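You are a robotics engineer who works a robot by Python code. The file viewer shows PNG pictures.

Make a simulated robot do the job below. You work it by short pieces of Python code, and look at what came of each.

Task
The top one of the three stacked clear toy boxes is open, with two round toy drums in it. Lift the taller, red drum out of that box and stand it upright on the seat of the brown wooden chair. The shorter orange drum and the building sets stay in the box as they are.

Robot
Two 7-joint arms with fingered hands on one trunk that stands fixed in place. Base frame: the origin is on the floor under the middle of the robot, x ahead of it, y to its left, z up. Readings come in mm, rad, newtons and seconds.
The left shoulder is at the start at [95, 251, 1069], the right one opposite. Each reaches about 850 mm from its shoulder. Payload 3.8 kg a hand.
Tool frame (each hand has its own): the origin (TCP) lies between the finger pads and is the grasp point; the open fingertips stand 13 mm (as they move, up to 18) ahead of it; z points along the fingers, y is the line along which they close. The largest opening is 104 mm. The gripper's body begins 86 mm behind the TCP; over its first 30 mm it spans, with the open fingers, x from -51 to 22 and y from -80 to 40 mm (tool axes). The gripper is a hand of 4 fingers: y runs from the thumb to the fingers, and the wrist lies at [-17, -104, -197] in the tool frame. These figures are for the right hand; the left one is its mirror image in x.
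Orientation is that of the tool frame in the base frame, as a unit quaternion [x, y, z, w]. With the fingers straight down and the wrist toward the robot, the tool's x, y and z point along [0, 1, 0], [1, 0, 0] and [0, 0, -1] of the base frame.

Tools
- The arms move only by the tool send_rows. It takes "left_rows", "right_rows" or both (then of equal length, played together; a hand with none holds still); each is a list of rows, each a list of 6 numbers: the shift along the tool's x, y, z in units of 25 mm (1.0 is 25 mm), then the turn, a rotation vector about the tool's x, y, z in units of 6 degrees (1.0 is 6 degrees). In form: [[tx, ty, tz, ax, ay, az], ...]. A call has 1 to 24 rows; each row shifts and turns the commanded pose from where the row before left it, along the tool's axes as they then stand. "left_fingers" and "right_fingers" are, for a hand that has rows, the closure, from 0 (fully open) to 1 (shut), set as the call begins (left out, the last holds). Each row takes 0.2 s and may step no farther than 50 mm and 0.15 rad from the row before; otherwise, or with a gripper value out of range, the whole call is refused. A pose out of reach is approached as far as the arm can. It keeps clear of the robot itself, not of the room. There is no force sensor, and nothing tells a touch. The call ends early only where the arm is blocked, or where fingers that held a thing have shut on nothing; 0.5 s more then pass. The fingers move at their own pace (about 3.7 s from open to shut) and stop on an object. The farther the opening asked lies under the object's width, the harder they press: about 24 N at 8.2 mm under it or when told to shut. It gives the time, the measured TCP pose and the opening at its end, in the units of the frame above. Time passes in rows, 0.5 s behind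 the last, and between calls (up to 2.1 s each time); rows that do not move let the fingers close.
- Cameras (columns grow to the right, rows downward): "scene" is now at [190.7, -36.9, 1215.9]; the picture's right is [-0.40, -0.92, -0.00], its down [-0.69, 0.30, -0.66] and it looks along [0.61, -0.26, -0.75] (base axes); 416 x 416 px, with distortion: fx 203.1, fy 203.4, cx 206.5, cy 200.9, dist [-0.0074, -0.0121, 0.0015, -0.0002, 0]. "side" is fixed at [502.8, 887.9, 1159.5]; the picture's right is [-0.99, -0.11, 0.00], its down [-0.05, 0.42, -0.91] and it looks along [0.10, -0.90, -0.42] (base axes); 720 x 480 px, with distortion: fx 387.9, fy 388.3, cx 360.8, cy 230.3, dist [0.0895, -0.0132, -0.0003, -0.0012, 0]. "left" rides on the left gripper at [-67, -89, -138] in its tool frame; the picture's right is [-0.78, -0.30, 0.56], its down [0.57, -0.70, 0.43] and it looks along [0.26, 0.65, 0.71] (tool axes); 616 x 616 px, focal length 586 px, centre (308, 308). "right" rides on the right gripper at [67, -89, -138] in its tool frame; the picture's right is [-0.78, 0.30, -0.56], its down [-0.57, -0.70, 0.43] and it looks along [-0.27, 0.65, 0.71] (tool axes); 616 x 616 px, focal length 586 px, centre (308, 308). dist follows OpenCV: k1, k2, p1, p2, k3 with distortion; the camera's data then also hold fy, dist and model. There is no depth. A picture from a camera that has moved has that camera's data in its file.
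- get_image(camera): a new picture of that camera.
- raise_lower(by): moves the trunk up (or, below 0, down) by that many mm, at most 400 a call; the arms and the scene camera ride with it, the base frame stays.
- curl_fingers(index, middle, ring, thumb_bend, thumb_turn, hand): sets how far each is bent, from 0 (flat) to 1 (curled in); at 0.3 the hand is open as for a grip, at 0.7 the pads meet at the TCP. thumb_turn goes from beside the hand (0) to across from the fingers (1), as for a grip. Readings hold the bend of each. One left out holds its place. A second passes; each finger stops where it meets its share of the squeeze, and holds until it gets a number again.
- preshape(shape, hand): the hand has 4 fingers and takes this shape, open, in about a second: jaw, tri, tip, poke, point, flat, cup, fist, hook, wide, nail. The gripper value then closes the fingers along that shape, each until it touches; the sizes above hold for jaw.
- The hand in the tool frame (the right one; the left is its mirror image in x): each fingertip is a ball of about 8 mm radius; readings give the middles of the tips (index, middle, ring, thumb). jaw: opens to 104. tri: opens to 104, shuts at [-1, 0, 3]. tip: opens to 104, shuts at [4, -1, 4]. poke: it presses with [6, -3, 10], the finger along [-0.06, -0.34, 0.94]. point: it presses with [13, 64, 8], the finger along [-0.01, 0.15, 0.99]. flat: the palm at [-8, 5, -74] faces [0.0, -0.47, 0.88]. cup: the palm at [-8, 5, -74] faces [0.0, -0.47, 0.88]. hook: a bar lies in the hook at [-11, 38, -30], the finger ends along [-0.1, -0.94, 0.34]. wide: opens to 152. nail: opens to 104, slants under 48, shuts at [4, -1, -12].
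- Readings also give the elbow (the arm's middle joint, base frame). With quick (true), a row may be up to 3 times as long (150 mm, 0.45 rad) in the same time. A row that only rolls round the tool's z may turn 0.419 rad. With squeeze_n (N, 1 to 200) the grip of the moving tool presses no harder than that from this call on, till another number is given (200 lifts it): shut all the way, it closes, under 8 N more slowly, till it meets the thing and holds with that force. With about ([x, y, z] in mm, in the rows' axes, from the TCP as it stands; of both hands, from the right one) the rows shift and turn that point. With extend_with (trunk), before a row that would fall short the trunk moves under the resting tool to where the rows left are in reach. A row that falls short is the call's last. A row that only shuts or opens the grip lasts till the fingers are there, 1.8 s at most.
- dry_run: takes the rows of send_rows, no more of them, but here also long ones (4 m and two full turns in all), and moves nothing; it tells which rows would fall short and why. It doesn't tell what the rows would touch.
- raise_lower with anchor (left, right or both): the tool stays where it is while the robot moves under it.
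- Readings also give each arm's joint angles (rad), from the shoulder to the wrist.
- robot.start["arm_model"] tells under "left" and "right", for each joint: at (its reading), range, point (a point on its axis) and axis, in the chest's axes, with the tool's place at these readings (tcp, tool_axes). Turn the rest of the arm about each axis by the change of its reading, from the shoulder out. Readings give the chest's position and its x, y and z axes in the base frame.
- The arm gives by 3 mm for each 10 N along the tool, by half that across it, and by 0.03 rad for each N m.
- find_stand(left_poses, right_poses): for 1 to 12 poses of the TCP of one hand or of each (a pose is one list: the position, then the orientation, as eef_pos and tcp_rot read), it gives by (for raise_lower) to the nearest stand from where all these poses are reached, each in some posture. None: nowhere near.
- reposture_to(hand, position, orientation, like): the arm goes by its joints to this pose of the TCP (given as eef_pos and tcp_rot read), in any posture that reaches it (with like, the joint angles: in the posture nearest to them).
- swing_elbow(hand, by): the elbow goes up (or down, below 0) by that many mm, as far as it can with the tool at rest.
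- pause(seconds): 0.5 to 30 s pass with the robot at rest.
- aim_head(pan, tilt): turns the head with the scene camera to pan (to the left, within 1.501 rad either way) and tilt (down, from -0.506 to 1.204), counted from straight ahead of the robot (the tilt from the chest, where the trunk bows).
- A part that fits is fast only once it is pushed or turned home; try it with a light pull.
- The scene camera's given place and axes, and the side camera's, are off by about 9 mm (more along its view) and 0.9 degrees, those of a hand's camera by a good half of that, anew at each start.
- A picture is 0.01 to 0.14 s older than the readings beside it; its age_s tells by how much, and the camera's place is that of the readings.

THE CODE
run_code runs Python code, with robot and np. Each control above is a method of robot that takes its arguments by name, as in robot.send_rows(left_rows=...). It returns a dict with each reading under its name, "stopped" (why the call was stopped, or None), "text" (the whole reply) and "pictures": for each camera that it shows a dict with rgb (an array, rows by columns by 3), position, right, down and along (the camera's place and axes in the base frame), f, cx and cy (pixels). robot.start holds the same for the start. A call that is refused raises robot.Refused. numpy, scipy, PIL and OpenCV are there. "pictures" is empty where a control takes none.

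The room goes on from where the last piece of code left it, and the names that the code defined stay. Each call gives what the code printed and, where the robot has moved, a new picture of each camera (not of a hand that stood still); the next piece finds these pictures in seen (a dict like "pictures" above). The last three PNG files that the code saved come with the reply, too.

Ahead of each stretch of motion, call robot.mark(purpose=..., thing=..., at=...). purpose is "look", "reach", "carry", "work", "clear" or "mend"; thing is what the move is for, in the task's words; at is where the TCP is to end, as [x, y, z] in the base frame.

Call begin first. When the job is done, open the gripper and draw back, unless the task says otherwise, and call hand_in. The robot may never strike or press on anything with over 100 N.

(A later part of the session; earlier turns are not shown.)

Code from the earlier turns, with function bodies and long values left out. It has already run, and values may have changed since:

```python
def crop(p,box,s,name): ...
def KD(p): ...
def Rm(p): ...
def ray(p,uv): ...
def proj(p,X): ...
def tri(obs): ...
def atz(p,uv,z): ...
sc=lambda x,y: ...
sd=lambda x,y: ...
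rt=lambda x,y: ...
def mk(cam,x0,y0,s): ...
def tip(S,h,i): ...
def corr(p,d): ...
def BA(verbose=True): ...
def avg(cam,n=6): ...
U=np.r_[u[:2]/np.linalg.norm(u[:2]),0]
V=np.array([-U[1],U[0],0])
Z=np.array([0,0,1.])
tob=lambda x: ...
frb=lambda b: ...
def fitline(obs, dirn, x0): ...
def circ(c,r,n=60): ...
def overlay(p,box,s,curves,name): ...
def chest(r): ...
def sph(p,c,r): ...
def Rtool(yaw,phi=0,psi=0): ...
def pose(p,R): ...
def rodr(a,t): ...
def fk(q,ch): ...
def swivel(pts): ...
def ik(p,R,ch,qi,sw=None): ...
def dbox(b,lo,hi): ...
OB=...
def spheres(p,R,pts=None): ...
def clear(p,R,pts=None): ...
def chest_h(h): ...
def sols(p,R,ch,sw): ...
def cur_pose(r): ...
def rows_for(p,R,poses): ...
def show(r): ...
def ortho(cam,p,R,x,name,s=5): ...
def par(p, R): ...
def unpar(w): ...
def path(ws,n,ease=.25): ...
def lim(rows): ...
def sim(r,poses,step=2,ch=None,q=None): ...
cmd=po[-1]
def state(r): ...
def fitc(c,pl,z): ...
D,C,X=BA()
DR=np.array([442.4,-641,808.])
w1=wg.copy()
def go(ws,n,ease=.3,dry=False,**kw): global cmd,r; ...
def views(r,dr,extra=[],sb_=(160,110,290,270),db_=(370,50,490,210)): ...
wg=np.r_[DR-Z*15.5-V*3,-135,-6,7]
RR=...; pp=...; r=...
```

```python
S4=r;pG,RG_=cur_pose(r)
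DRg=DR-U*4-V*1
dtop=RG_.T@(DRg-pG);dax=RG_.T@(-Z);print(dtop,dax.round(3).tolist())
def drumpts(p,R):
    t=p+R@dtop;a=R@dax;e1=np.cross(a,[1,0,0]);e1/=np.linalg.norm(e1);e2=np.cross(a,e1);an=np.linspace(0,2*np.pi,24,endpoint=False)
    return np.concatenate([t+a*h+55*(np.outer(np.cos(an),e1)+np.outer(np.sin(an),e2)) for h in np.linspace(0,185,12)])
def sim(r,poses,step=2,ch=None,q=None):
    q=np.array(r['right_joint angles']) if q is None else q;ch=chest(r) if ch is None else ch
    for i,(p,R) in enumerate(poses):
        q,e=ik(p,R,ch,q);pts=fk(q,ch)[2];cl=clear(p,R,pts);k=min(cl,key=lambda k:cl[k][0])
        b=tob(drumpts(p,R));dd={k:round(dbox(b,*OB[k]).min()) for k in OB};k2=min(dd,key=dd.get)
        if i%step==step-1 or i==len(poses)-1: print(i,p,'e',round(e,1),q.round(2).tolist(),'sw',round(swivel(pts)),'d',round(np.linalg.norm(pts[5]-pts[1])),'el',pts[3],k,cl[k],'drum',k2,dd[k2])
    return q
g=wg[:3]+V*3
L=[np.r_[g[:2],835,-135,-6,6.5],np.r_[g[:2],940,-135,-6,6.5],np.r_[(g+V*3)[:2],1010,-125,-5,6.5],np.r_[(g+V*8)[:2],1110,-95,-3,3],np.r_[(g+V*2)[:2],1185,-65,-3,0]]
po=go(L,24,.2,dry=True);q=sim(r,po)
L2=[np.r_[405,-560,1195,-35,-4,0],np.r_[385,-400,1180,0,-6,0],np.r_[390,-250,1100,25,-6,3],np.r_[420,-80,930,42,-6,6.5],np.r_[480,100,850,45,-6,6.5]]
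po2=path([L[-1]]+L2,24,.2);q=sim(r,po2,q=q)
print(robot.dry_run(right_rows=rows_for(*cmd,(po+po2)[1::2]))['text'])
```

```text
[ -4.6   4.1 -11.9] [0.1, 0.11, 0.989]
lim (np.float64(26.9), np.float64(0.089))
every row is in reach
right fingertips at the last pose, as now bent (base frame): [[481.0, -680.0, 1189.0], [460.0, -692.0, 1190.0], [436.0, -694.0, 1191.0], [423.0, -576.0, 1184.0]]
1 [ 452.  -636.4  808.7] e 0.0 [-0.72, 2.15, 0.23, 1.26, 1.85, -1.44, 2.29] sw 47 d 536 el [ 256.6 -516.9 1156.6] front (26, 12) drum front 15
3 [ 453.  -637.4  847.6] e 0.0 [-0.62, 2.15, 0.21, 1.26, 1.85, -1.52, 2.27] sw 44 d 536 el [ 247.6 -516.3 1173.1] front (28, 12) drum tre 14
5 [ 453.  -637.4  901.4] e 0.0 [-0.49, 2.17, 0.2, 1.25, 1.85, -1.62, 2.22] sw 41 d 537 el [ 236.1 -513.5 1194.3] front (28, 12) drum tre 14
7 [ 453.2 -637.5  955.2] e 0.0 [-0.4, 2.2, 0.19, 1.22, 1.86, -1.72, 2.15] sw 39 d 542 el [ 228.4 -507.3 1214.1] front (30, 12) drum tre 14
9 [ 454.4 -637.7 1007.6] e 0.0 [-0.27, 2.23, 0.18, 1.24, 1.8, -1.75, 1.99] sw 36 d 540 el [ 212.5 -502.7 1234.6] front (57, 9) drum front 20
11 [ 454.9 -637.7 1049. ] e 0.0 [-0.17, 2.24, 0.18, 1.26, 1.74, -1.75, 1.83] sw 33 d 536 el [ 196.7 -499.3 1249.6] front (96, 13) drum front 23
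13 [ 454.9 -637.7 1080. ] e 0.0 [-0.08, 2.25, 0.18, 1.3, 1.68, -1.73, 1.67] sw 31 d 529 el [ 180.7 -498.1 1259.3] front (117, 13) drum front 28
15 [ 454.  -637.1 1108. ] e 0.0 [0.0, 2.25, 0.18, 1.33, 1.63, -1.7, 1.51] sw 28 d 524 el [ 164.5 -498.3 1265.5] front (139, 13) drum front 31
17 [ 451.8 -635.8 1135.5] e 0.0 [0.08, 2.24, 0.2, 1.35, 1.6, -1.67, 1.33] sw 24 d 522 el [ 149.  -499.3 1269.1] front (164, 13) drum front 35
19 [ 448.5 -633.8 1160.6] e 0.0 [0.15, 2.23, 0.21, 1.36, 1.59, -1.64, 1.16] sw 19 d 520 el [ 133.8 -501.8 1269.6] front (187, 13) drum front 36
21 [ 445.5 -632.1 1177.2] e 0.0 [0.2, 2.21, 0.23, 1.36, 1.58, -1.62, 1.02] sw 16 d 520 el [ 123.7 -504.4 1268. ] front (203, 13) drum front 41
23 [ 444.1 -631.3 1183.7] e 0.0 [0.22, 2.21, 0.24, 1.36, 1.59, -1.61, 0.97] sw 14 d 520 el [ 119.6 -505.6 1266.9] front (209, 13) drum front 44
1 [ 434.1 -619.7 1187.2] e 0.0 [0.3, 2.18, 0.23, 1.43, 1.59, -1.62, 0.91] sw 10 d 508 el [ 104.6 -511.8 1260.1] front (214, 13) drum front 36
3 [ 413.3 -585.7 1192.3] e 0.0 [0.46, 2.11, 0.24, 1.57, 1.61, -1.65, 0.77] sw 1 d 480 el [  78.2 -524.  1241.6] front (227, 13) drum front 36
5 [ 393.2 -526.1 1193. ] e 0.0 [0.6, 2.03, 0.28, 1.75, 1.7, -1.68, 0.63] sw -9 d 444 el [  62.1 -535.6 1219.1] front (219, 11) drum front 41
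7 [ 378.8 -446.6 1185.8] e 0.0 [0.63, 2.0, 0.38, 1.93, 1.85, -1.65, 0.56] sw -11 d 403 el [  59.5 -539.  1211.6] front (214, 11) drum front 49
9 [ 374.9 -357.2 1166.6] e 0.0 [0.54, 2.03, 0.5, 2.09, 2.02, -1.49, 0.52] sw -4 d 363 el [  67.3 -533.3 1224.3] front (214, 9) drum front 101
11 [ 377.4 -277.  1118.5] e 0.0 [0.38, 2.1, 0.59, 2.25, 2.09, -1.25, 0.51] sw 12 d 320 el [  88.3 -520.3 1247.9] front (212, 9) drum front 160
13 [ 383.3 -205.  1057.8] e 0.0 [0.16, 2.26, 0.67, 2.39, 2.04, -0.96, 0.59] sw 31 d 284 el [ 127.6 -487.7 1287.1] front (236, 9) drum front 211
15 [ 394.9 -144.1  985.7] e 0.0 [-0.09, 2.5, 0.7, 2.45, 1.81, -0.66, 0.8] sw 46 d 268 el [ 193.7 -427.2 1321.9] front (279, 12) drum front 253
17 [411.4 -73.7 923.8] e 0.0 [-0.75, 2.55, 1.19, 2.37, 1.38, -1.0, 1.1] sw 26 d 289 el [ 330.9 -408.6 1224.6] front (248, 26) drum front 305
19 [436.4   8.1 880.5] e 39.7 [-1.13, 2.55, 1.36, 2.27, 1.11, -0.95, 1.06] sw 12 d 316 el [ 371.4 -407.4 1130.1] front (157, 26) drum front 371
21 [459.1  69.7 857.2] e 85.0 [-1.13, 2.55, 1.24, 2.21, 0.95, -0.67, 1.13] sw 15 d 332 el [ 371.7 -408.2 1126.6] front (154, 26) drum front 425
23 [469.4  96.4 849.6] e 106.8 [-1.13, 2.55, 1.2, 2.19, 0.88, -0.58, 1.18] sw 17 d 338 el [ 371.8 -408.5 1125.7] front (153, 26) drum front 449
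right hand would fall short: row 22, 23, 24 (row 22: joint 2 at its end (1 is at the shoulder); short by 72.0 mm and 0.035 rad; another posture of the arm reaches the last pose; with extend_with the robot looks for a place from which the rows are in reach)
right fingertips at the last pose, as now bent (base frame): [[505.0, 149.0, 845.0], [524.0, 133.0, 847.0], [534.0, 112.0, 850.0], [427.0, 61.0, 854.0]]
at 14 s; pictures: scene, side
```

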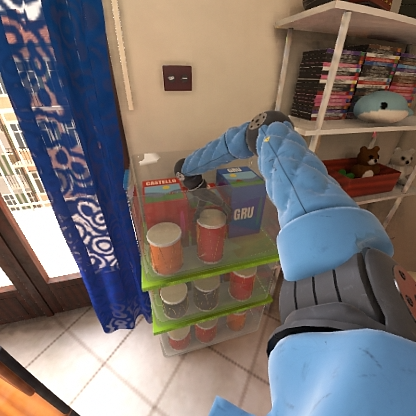

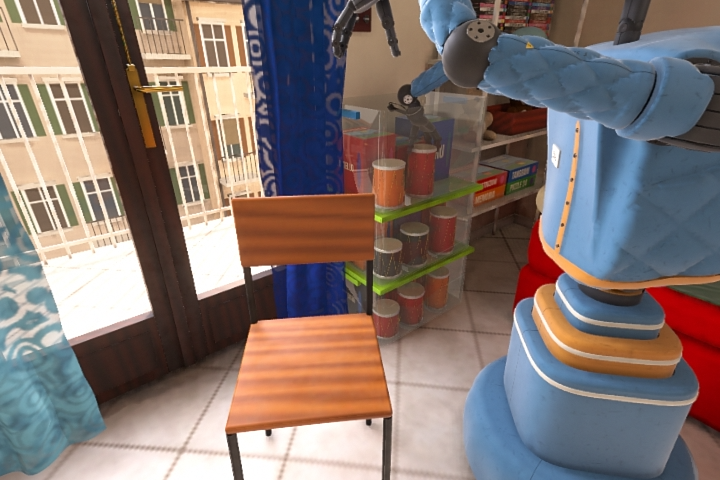

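```python
robot.mark(purpose="carry",thing="red drum",at=[float(v) for v in unpar(L[-1])[0]])
go([np.r_[(g-V*.5)[:2],840,-135,-6,6.5]],5,.4)
pp,RR=cur_pose(r);v5=views(r,pp+RR@dtop)
```

```text
lim (np.float64(14.0), np.float64(0.003))
stopped None t 15.4
  right_eef_pos [452.0, -636.0, 840.3]
  right_tcp_rot [0.92, -0.384, -0.027, -0.074]
  right_opening 102.8
  right_bend [0.34, 0.3, 0.36, 0.35, 0.94]
  right_fingertips [[12.3, 59.7, -1.5], [-11.4, 61.1, -2.2], [-34.1, 53.8, -3.0], [5.0, -58.6, 1.7]]
  right_joint angles [-0.59, 2.136, 0.201, 1.304, 1.833, -1.51, 2.292]
  right_elbow [241.5, -522.6, 1175.1]
  chest position [79.4, -1.9, 1072.2]
  left_eef_pos [596.4, -26.2, 1146.1]
par [ 441.4 -639.6  840.7 -135.    -6.1    6.7] err [-0.7  1.1  0.7] fk-read [-3.7  1.6  4. ] sw 44 {'front': (26, 12), 'left': (148, 0), 'right': (198, 11), 'cas': (54, 13), 'tre': (50, 11), 'gru': (48, 11)}
at 15 s; pictures: scene, right, side, a.png, b.png, c.png
```

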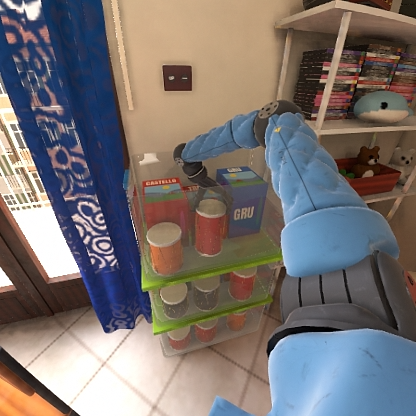

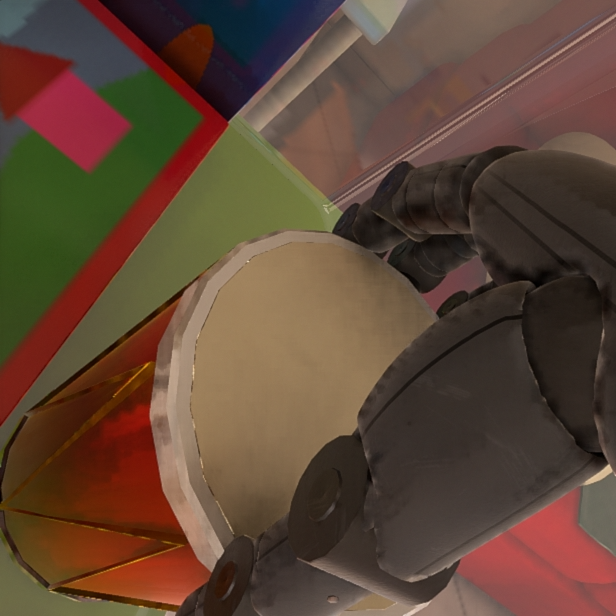

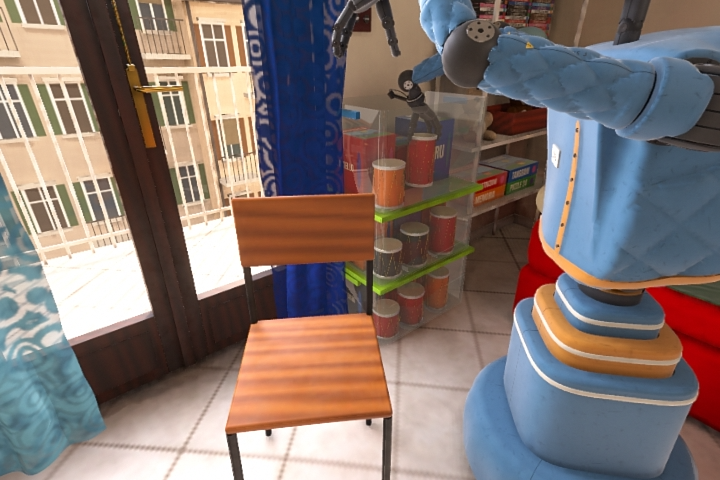

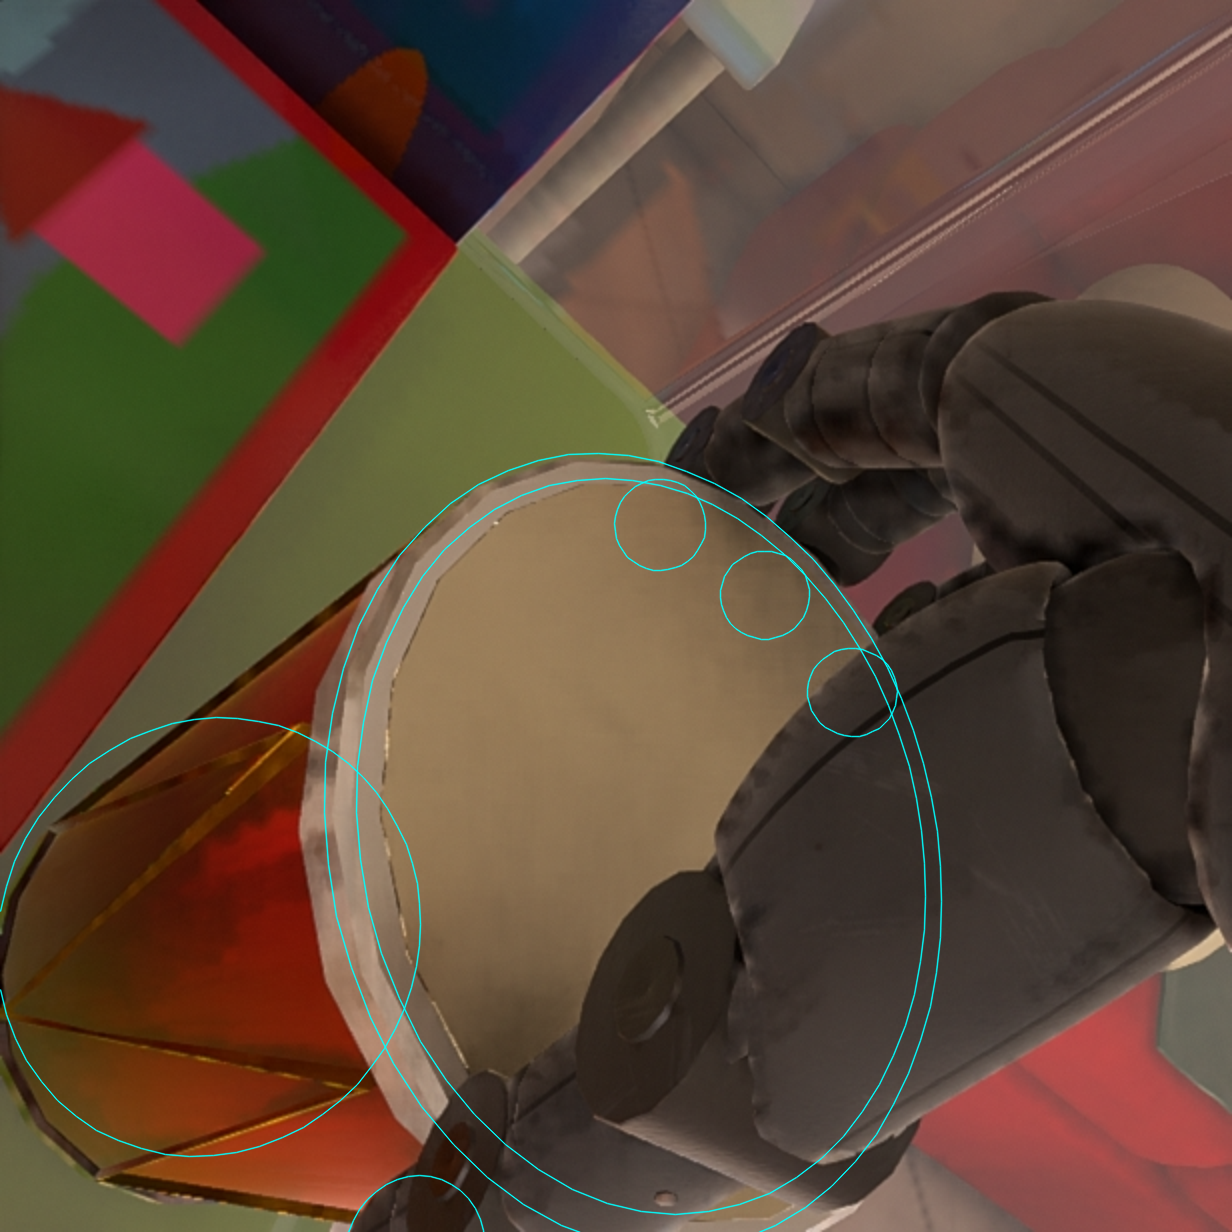

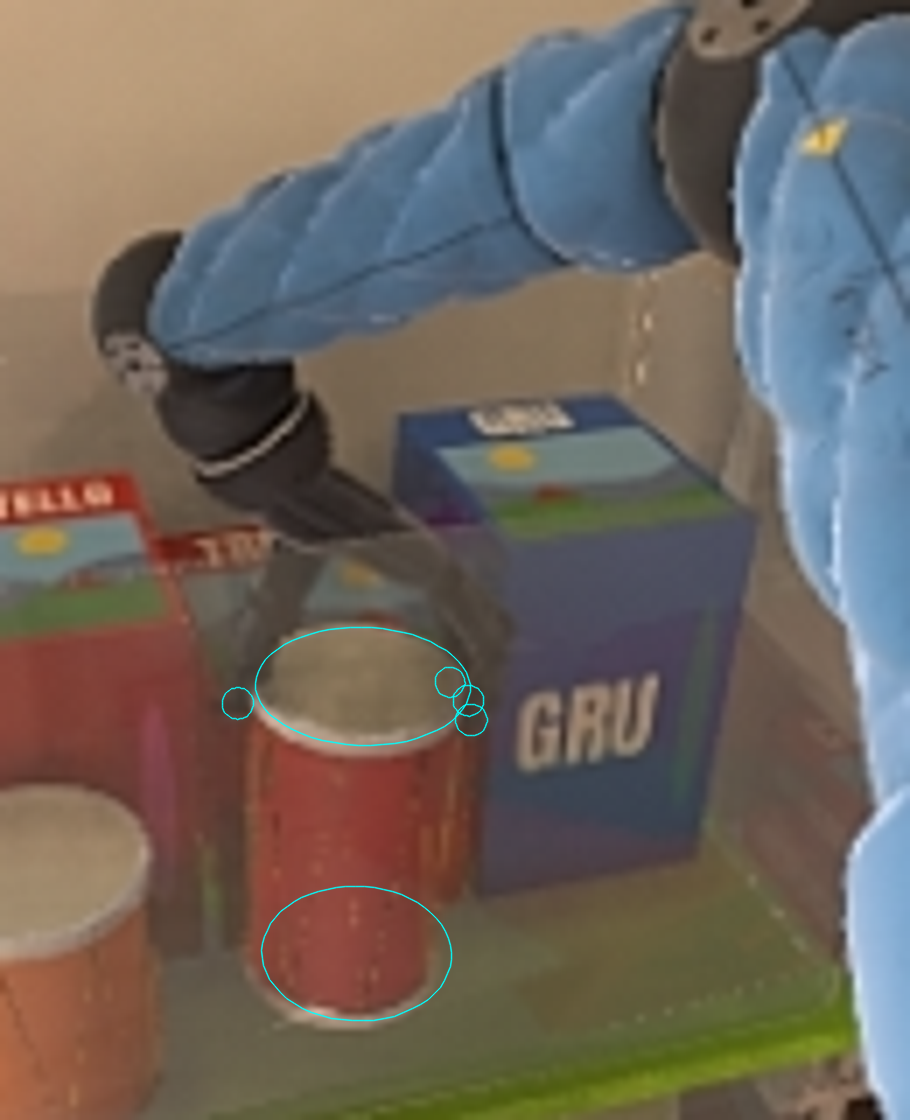

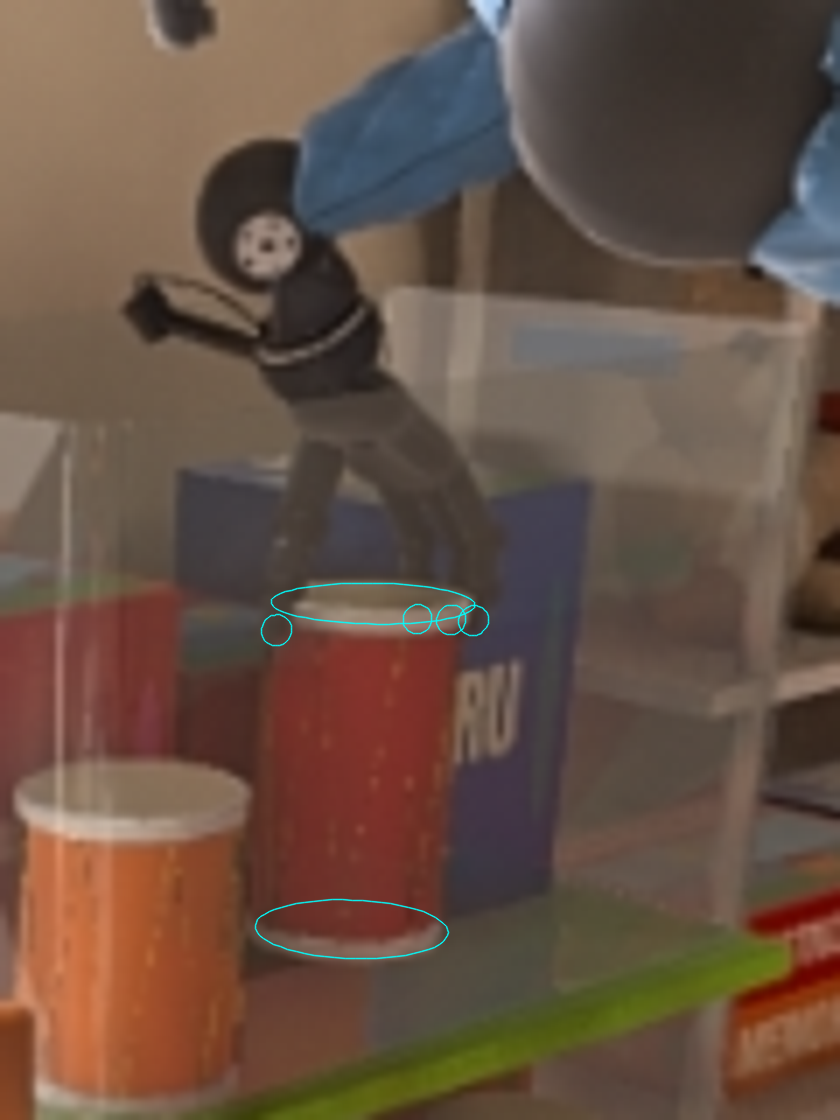

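```python
S5=r
L=[np.r_[(g+V*1)[:2],940,-135,-6,7],np.r_[(g+V*5)[:2],1010,-125,-5,7],np.r_[(g+V*12)[:2],1110,-97,-4,5],np.r_[(g+V*6)[:2],1180,-68,-3,2],np.r_[405,-590,1195,-40,-4,1],np.r_[350,-490,1180,-10,-4,2]]
po=path([par(*cmd)]+L,24,.15);print(lim(rows_for(*cmd,po)));q=sim(r,po,3)
cands={
'a':[[345,-450,1100,0,-4,5],[350,-420,950,10,-4,8],[360,-330,870,20,-4,8],[370,-150,860,30,-4,8],[420,50,860,35,-4,8],[520,140,850,35,-4,8],[590,160,780,35,-4,8]],
'b':[[345,-450,1100,20,-4,5],[350,-420,950,50,-4,8],[360,-330,870,60,-4,8],[370,-150,860,60,-4,8],[420,50,860,50,-4,8],[520,140,850,40,-4,8],[590,160,780,35,-4,8]],
'c':[[345,-450,1100,-20,-4,5],[350,-420,950,-30,-4,8],[380,-330,870,-20,-4,8],[400,-150,860,10,-4,8],[420,50,860,35,-4,8],[520,140,850,35,-4,8],[590,160,780,35,-4,8]],
'd':[[390,-400,1120,0,-4,5],[450,-320,1000,10,-4,8],[450,-250,900,20,-4,8],[410,-130,860,30,-4,8],[420,50,860,35,-4,8],[520,140,850,35,-4,8],[590,160,780,35,-4,8]],
'e':[[345,-450,1100,0,-4,5],[350,-420,850,10,-4,8],[380,-330,680,20,-4,8],[400,-150,680,30,-4,8],[420,50,700,35,-4,8],[520,140,720,35,-4,8],[590,160,720,35,-4,8]],
}
for k,c_ in cands.items():
    po2=path([L[-1]]+c_,18,.1);print(k,robot.dry_run(right_rows=rows_for(*cmd,po[3::4]+po2))['text'].split('\n')[0]);sim(r,po2,3,q=q)
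```

```text
(np.float64(37.3), np.float64(0.123))
2 [ 453.1 -637.5  897.5] e 0.0 [-0.49, 2.16, 0.2, 1.26, 1.85, -1.62, 2.22] sw 41 d 536 el [ 235.6 -515.1 1192.3] front (28, 12) drum tre 14
5 [ 455.8 -639.1 1008.1] e 0.0 [-0.28, 2.22, 0.19, 1.22, 1.8, -1.75, 1.98] sw 36 d 542 el [ 213.2 -503.3 1233.6] front (58, 9) drum front 22
8 [ 457.7 -640.4 1087.7] e 0.0 [-0.11, 2.26, 0.2, 1.24, 1.7, -1.74, 1.61] sw 31 d 540 el [ 186.8 -495.8 1259.7] front (127, 13) drum front 29
11 [ 453.7 -638.  1148.7] e 0.0 [0.05, 2.26, 0.23, 1.27, 1.63, -1.68, 1.25] sw 23 d 535 el [ 155.2 -496.1 1271.5] front (179, 13) drum front 35
14 [ 443.  -629.9 1183.5] e 0.0 [0.21, 2.19, 0.26, 1.34, 1.6, -1.62, 0.92] sw 12 d 524 el [ 121.  -508.1 1263.9] front (211, 13) drum front 39
17 [ 403.8 -584.1 1193.7] e 0.0 [0.5, 2.07, 0.25, 1.57, 1.62, -1.68, 0.69] sw -4 d 480 el [  74.6 -529.8 1232. ] front (232, 13) drum front 39
20 [ 363.5 -523.1 1187.9] e 0.0 [0.75, 1.93, 0.26, 1.79, 1.72, -1.78, 0.51] sw -21 d 435 el [  56.3 -550.  1186.4] front (210, 11) drum front 37
23 [ 341.  -483.4 1179. ] e 0.0 [0.86, 1.85, 0.28, 1.9, 1.81, -1.84, 0.47] sw -30 d 408 el [  57.8 -558.1 1163.7] front (204, 10) drum front 48
a right hand would fall short: row 12, 13, 14, 15, 16, 17, 18, 19, 20, 21, 22 (row 12: joint 4 at its end (1 is at the shoulder); short by 44.0 mm and 0.052 rad; another posture of the arm reaches the last pose; with extend_with the robot looks for a place from which the rows are in reach)
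2 [ 335.3 -435.6 1052.2] e 0.0 [1.36, 1.96, -0.52, 2.28, 1.87, -1.48, 0.39] sw -12 d 314 el [   4.4 -554.1 1136.6] front (90, 9) drum front 84
5 [ 344.7 -371.7  891.9] e 13.3 [0.82, 2.05, -0.69, 2.49, 1.61, -0.83, 0.39] sw 20 d 255 el [  37.6 -546.  1189. ] front (99, 9) drum front 121
8 [ 355.3 -200.6  860.8] e 34.0 [1.04, 0.88, -0.7, 2.49, 1.23, -1.83, 0.77] sw -29 d 255 el [ 272.6 -488.1  939.2] front (103, 26) drum front 235
11 [382.1 -24.3 860.1] e 0.0 [1.24, 0.3, -1.11, 2.37, 0.83, -1.97, 1.02] sw -33 d 290 el [ 373.4 -321.9  920. ] front (149, 26) drum front 362
14 [478.7 121.3 854.7] e 0.0 [1.38, -0.07, -1.2, 1.68, 0.73, -1.72, 0.83] sw -32 d 459 el [ 394.2 -201.6  955.6] front (219, 26) drum front 471
17 [578.9 158.3 780.1] e 0.0 [1.37, -0.22, -1.24, 1.07, 0.69, -1.34, 0.57] sw -32 d 563 el [ 382.8 -152.   958.5] front (264, 26) drum front 500
b right hand would fall short: row 15, 16, 17, 18, 19 (row 15: joint 4 at its end (1 is at the shoulder); short by 53.0 mm and 0.0 rad; another posture of the arm reaches the last pose; with extend_with the robot looks for a place from which the rows are in reach)
2 [ 333.9 -450.6 1106.1] e 0.0 [0.33, 1.47, 0.91, 2.07, 1.84, -1.99, 0.21] sw -48 d 369 el [ 114.  -573.8 1062.9] front (141, 9) drum front 76
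5 [ 340.9 -417.2  935.2] e 0.0 [0.15, 1.03, 0.77, 2.28, 1.7, -1.95, -0.37] sw -48 d 313 el [ 109.2 -537.1  918.9] front (113, 7) drum front 95
8 [ 355.1 -249.4  862.6] e 11.8 [0.63, 1.19, -0.28, 2.49, 1.5, -1.46, -0.03] sw -22 d 255 el [ 174.1 -546.4  963.7] front (132, 26) drum front 204
11 [376.7 -55.1 860.1] e 0.0 [1.09, 0.42, -0.91, 2.42, 0.96, -1.86, 0.52] sw -40 d 275 el [ 342.9 -360.4  892.2] front (144, 26) drum front 340
14 [469.5 112.8 855.8] e 0.0 [1.27, -0.06, -1.09, 1.74, 0.69, -1.75, 0.62] sw -40 d 446 el [ 382.6 -204.5  927.8] front (225, 26) drum front 465
17 [578.9 158.3 780.1] e 0.0 [1.31, -0.25, -1.13, 1.07, 0.59, -1.38, 0.51] sw -40 d 563 el [ 374.4 -145.4  944. ] front (275, 26) drum front 500
c right hand would fall short: row 11, 12, 13, 14, 15, 16, 17, 18, 19, 20, 21 (row 11: joint 4 at its end (1 is at the shoulder); short by 40.0 mm and 0.017 rad; another posture of the arm reaches the last pose; with extend_with the robot looks for a place from which the rows are in reach)
2 [ 338.4 -431.3 1052.2] e 0.0 [1.18, 1.85, -0.28, 2.35, 1.7, -1.73, 0.99] sw -12 d 294 el [  43.7 -563.  1137.4] front (86, 9) drum front 84
5 [ 359.6 -366.4  893. ] e 22.1 [0.94, 1.54, -0.54, 2.49, 1.32, -1.69, 1.32] sw -6 d 255 el [ 129.7 -572.6 1068.6] front (72, 9) drum front 114
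8 [ 384.6 -199.9  860.9] e 20.5 [1.27, 0.83, -0.99, 2.49, 1.08, -1.99, 1.34] sw -22 d 255 el [ 309.4 -472.   969.8] front (89, 26) drum front 213
11 [398.3 -25.9 860.1] e 0.0 [1.37, 0.35, -1.21, 2.32, 0.89, -1.89, 1.16] sw -25 d 302 el [ 386.2 -335.7  956. ] front (130, 26) drum front 353
14 [478.4 122.1 854.6] e 0.0 [1.47, -0.04, -1.29, 1.67, 0.82, -1.64, 0.9] sw -24 d 459 el [ 403.7 -210.1  980.5] front (207, 26) drum front 472
17 [578.9 158.3 780.1] e 0.0 [1.43, -0.21, -1.33, 1.07, 0.79, -1.29, 0.62] sw -25 d 563 el [ 389.5 -156.7  973.1] front (256, 26) drum front 500
d right hand would fall short: row 18, 19, 20, 21, 22, 23, 24 (row 18: joint 1, 2 at its end (1 is at the shoulder); short by 57.0 mm and 0.035 rad; another posture of the arm reaches the last pose; with extend_with the robot looks for a place from which the rows are in reach)
2 [ 386.9 -384.8 1108.3] e 0.0 [0.55, 1.93, 0.35, 2.14, 1.9, -1.51, 0.6] sw -4 d 349 el [  78.9 -548.7 1194.6] front (139, 9) drum front 83
5 [ 439.1 -301.   973.3] e 0.0 [0.02, 2.09, 0.41, 2.33, 1.67, -1.01, 0.78] sw 23 d 301 el [ 153.  -524.2 1232.5] front (81, 9) drum front 104
8 [ 412.8 -181.4  868.5] e 0.9 [-0.48, 2.43, 0.61, 2.49, 1.15, -0.76, 1.34] sw 39 d 255 el [ 273.4 -449.1 1252.6] front (218, 12) drum front 211
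11 [402.9 -13.6 860.1] e 34.1 [-1.13, 2.55, 1.32, 2.37, 1.07, -1.06, 1.32] sw 13 d 289 el [ 371.7 -407.9 1128.7] front (155, 26) drum front 363
14 [483.1 125.3 853.9] e 132.8 [-1.13, 2.55, 1.21, 2.16, 0.87, -0.57, 1.36] sw 16 d 344 el [ 371.9 -408.7 1125.7] front (153, 26) drum front 474
17 [578.9 158.3 780.1] e 199.1 [-1.13, 2.55, 1.06, 2.01, 0.62, -0.38, 1.49] sw 22 d 383 el [ 371.8 -410.3 1121.5] front (149, 26) drum front 500
e right hand would fall short: row 12 (row 12: joint 4 at its end (1 is at the shoulder); short by 45.0 mm and 0.017 rad; another posture of the arm reaches the last pose; with extend_with the robot looks for a place from which the rows are in reach)
2 [ 335.1 -435.2 1031.9] e 0.0 [1.37, 2.01, -0.61, 2.33, 1.85, -1.39, 0.38] sw -8 d 301 el [  -7.7 -549.7 1139.2] front (75, 9) drum front 84
5 [ 340.6 -411.9  828.1] e 3.3 [1.0, 2.01, -1.13, 2.49, 1.21, -0.74, 0.55] sw 22 d 255 el [  23.3 -554.3 1155.9] front (69, 9) drum front 96
8 [ 372.9 -303.8  680.1] e 0.0 [0.89, 1.4, -1.39, 2.38, 0.48, -0.91, 0.91] sw 12 d 287 el [ 152.1 -563.5 1008.5] front (133, 9) drum front 149
11 [ 393.1 -100.8  681.9] e 0.0 [1.0, 0.71, -1.44, 2.28, 0.43, -1.4, 0.95] sw -21 d 313 el [ 286.7 -438.6  888.2] front (128, 26) drum front 289
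14 [438.2  92.  709.8] e 0.0 [1.13, 0.09, -1.42, 1.78, 0.5, -1.52, 0.92] sw -32 d 436 el [ 356.8 -249.   878.8] front (212, 26) drum front 451
17 [578.9 158.3 720.1] e 0.0 [1.3, -0.23, -1.3, 0.98, 0.66, -1.21, 0.57] sw -31 d 575 el [ 371.7 -147.9  936.3] front (274, 26) drum front 500
at 15 s; pictures: scene, side
```

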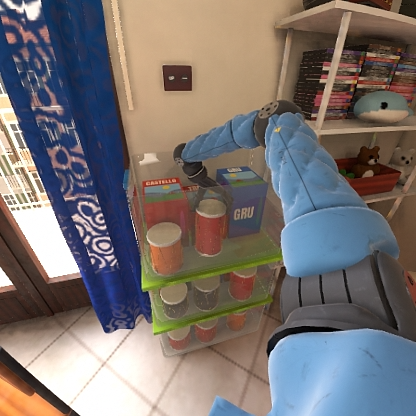

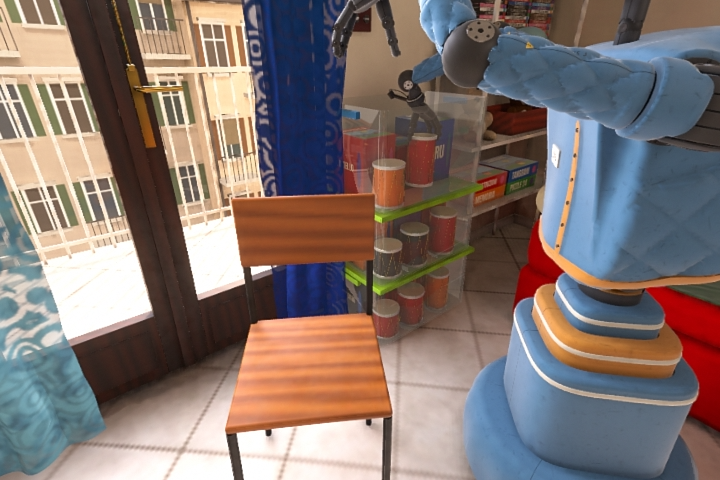

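```python
CO=np.r_[X['seatBN'][:2],0];cu=X['seatFF']-X['seatFN'];cu[2]=0;cu/=np.linalg.norm(cu);cv=np.array([-cu[1],cu[0],0]);CB=np.array([cu,cv,Z])
toc=lambda x:(np.asarray(x)-CO)@CB.T;frc=lambda b:CO+np.asarray(b)@CB
for k in('seatFF','seatFN','seatBN','backF','backN','legBN'):print(k,toc(X[k]))
CH={'back':([-5,-25,450],[350,12,832]),'seat':([-3,-20,420],[348,332,448])}
def sim(r,poses,step=2,ch=None,q=None):
    q=np.array(r['right_joint angles']) if q is None else q;ch=chest(r) if ch is None else ch
    for i,(p,R) in enumerate(poses):
        q,e=ik(p,R,ch,q);pts=fk(q,ch)[2];cl=clear(p,R,pts)
        c_,r_=spheres(p,R,pts);d_=dbox(toc(c_),*CH['back'])-r_;cl['back']=(round(d_.min()),int(d_.argmin()));k=min(cl,key=lambda k:cl[k][0])
        dp=drumpts(p,R);dd={k:round(dbox(tob(dp),*OB[k]).min()) for k in OB};dd.update({k:round(dbox(toc(dp),*CH[k]).min()) for k in CH});k2=min(dd,key=dd.get)
        if i%step==step-1 or i==len(poses)-1: print(i,p,'e',round(e,1),q.round(2).tolist(),'sw',round(swivel(pts)),'d',round(np.linalg.norm(pts[5]-pts[1])),'el',pts[3],k,cl[k],'drum',k2,dd[k2])
    return q
cands={
'b1':[[370,-440,1110,20,-4,6],[410,-380,1000,50,-4,8],[440,-290,910,60,-4,8],[445,-130,860,60,-4,8],[460,50,850,50,-4,8],[530,140,840,40,-4,8],[610,170,810,35,-4,8]],
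'b2':[[350,-455,1110,25,-4,8],[385,-400,1020,55,-4,8],[430,-290,920,65,-4,8],[440,-130,860,65,-4,8],[460,50,850,55,-4,8],[530,140,840,40,-4,8],[610,170,810,35,-4,8]],
'b3':[[350,-455,1120,30,-4,8],[375,-410,1040,65,-4,8],[415,-290,920,75,-4,8],[430,-130,860,70,-4,8],[460,50,850,55,-4,8],[530,140,840,40,-4,8],[610,170,810,35,-4,8]],
}
for k,c_ in cands.items():
    po2=path([L[-1]]+c_,18,.1);print(k,robot.dry_run(right_rows=rows_for(*cmd,po[3::4]+po2))['text'].split('\n')[0]);sim(r,po2,2,q=q)
```

```text
seatFF [341.9 329.3 444.9]
seatFN [ -2.8 329.3 446.5]
seatBN [  0.   0. 450.]
backF [343.5   7.1 827.9]
backN [ -2.5   7.5 829.1]
legBN [ 7.1 -6.   0. ]
b1 every row is in reach
1 [ 347.4 -462.3 1149.2] e 0.0 [0.88, 1.73, 0.27, 1.96, 1.85, -1.85, 0.33] sw -34 d 396 el [  80.3 -567.7 1133.2] front (173, 9) drum front 55
3 [ 366.5 -427.5 1087. ] e 0.0 [0.84, 1.48, 0.26, 2.05, 1.85, -1.88, 0.1] sw -39 d 372 el [ 130.8 -572.5 1069.1] front (123, 9) drum front 71
5 [ 399.2 -385.5 1001.6] e 0.0 [0.74, 1.27, 0.16, 2.13, 1.77, -1.8, -0.18] sw -37 d 352 el [ 166.8 -560.1 1006.5] front (99, 9) drum front 77
7 [ 429.6 -306.   915.9] e 0.0 [0.78, 1.05, -0.14, 2.23, 1.54, -1.71, -0.22] sw -36 d 327 el [ 209.8 -527.9  947.6] front (118, 23) drum front 111
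9 [ 433.9 -193.   870.4] e 0.0 [0.9, 0.75, -0.47, 2.32, 1.23, -1.75, 0.02] sw -41 d 303 el [ 271.8 -461.8  899. ] back (104, 9) drum back 139
11 [438.6 -71.6 855.7] e 0.0 [1.03, 0.41, -0.76, 2.23, 0.95, -1.82, 0.24] sw -45 d 326 el [ 332.6 -361.   878.9] back (59, 9) drum back 84
13 [451.   51.3 849.6] e 0.0 [1.13, 0.07, -0.97, 1.97, 0.69, -1.84, 0.46] sw -47 d 392 el [ 363.2 -249.5  887.8] back (118, 12) drum back 90
15 [528.5 143.2 837.8] e 0.0 [1.25, -0.2, -1.02, 1.41, 0.55, -1.64, 0.5] sw -46 d 510 el [ 373.2 -163.   928.7] back (158, 13) drum back 121
17 [598.9 168.3 810.1] e 0.0 [1.35, -0.34, -1.0, 0.92, 0.54, -1.39, 0.4] sw -46 d 581 el [ 371.3 -119.   963.7] back (147, 13) drum back 130
b2 every row is in reach
1 [ 339.5 -473.9 1153.1] e 0.0 [0.89, 1.73, 0.26, 1.91, 1.86, -1.89, 0.28] sw -35 d 406 el [  79.1 -567.6 1133.4] front (175, 9) drum front 56
3 [ 340.  -449.9 1099.4] e 0.0 [0.61, 1.47, 0.58, 2.01, 1.89, -1.99, 0.04] sw -46 d 383 el [ 123.6 -573.2 1065.4] front (135, 9) drum front 75
5 [ 371.4 -411.3 1028.4] e 0.0 [0.57, 1.35, 0.41, 2.09, 1.9, -1.85, -0.29] sw -39 d 364 el [ 142.  -567.8 1023.6] front (115, 9) drum front 79
7 [ 413.8 -328.1  941.1] e 0.0 [0.77, 1.14, -0.06, 2.21, 1.69, -1.72, -0.32] sw -35 d 333 el [ 193.3 -543.1  971. ] front (119, 24) drum front 107
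9 [ 426.9 -215.8  880.5] e 0.0 [0.89, 0.84, -0.41, 2.31, 1.36, -1.72, -0.09] sw -39 d 305 el [ 258.2 -482.8  913.3] front (117, 26) drum back 160
11 [434.6 -89.9 856.5] e 0.0 [1.02, 0.48, -0.73, 2.25, 1.05, -1.78, 0.14] sw -44 d 322 el [ 325.  -382.4  883.4] back (68, 9) drum back 92
13 [449.   39.3 850.4] e 0.0 [1.12, 0.12, -0.95, 2.0, 0.76, -1.8, 0.37] sw -46 d 386 el [ 363.1 -265.1  888.2] back (117, 12) drum back 86
15 [524.8 141.  838.8] e 0.0 [1.25, -0.19, -1.02, 1.44, 0.56, -1.65, 0.5] sw -46 d 506 el [ 373.6 -165.9  927.7] back (158, 13) drum back 120
17 [598.9 168.3 810.1] e 0.0 [1.36, -0.34, -1.0, 0.92, 0.54, -1.39, 0.4] sw -46 d 581 el [ 371.7 -119.4  964.2] back (147, 13) drum back 130
b3 every row is in reach
1 [ 339.4 -473.7 1158.5] e 0.0 [0.87, 1.76, 0.28, 1.89, 1.88, -1.87, 0.25] sw -34 d 410 el [  75.7 -566.1 1139.7] front (181, 9) drum front 56
3 [ 339.  -453.9 1116.2] e 0.0 [0.88, 1.52, 0.31, 1.94, 1.94, -1.98, -0.03] sw -44 d 399 el [ 120.8 -573.2 1082.1] front (150, 9) drum front 74
5 [ 356.1 -432.  1066. ] e 0.0 [0.8, 1.37, 0.3, 1.97, 1.99, -1.98, -0.36] sw -45 d 392 el [ 150.1 -568.2 1038.3] front (138, 9) drum front 77
7 [ 392.  -356.5  967.3] e 0.0 [0.74, 1.15, 0.1, 2.15, 1.83, -1.84, -0.48] sw -40 d 347 el [ 185.8 -546.5  974. ] front (114, 13) drum front 104
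9 [ 413.4 -244.8  892.1] e 0.0 [0.83, 0.88, -0.27, 2.3, 1.51, -1.76, -0.29] sw -40 d 309 el [ 241.7 -494.3  914.4] front (121, 26) drum front 167
11 [ 424.6 -112.3  857.9] e 0.0 [0.96, 0.52, -0.63, 2.29, 1.11, -1.81, 0.02] sw -46 d 311 el [ 310.4 -395.   875.3] back (84, 9) drum back 107
13 [444.9  25.1 851.4] e 0.0 [1.08, 0.14, -0.9, 2.04, 0.77, -1.84, 0.31] sw -49 d 375 el [ 355.6 -271.2  878.1] back (110, 12) drum back 84
15 [520.1 138.  839.9] e 0.0 [1.22, -0.19, -0.99, 1.47, 0.53, -1.68, 0.48] sw -49 d 500 el [ 369.2 -165.   920. ] back (159, 13) drum back 119
17 [598.9 168.3 810.1] e 0.0 [1.34, -0.35, -0.97, 0.92, 0.51, -1.4, 0.39] sw -48 d 581 el [ 369.3 -117.   961. ] back (147, 13) drum back 130
at 15 s; pictures: scene, side
```

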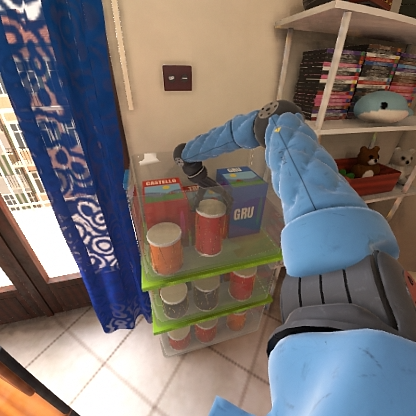

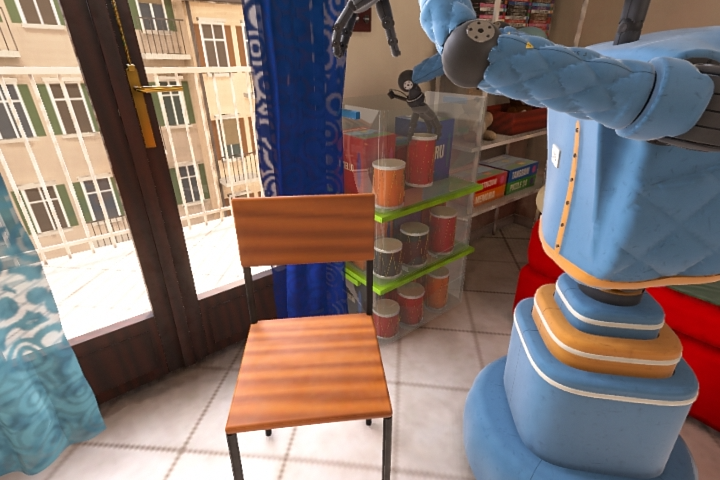

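```python
L[0]=np.r_[(g+V*1)[:2],940,-135,-5,6];L[1]=np.r_[(g+V*5)[:2],1015,-127,-4.5,5]
robot.mark(purpose="carry",thing="red drum",at=[float(v) for v in unpar(L[-1])[0]])
go(L,24,.2)
pp,RR=cur_pose(r);v6=views(r,pp+RR@dtop,sb_=(140,50,290,230),db_=(380,0,500,130))
```

```text
lim (np.float64(39.7), np.float64(0.131))
stopped None t 20.8
  right_eef_pos [339.9, -482.3, 1179.9]
  right_tcp_rot [0.767, 0.641, -0.036, 0.011]
  right_opening 102.8
  right_bend [0.34, 0.3, 0.36, 0.35, 0.94]
  right_fingertips [[12.3, 59.7, -1.5], [-11.4, 61.1, -2.2], [-34.1, 53.8, -3.0], [5.0, -58.6, 1.7]]
  right_joint angles [0.934, 1.948, 0.152, 1.913, 1.874, -1.758, 0.456]
  right_elbow [33.6, -551.0, 1179.8]
  chest position [79.2, -2.0, 1071.9]
  left_eef_pos [596.7, -26.3, 1145.8]
par [ 348.9 -488.9 1181.   -10.2   -4.     1.7] err [-1.1  1.1  0.9] fk-read [-4.5  1.9  2.5] sw -24 {'front': (205, 10), 'left': (260, 11), 'right': (300, 26), 'cas': (357, 9), 'tre': (403, 9), 'gru': (375, 9)}
at 21 s; pictures: scene, right, side, a.png, b.png, c.png
```

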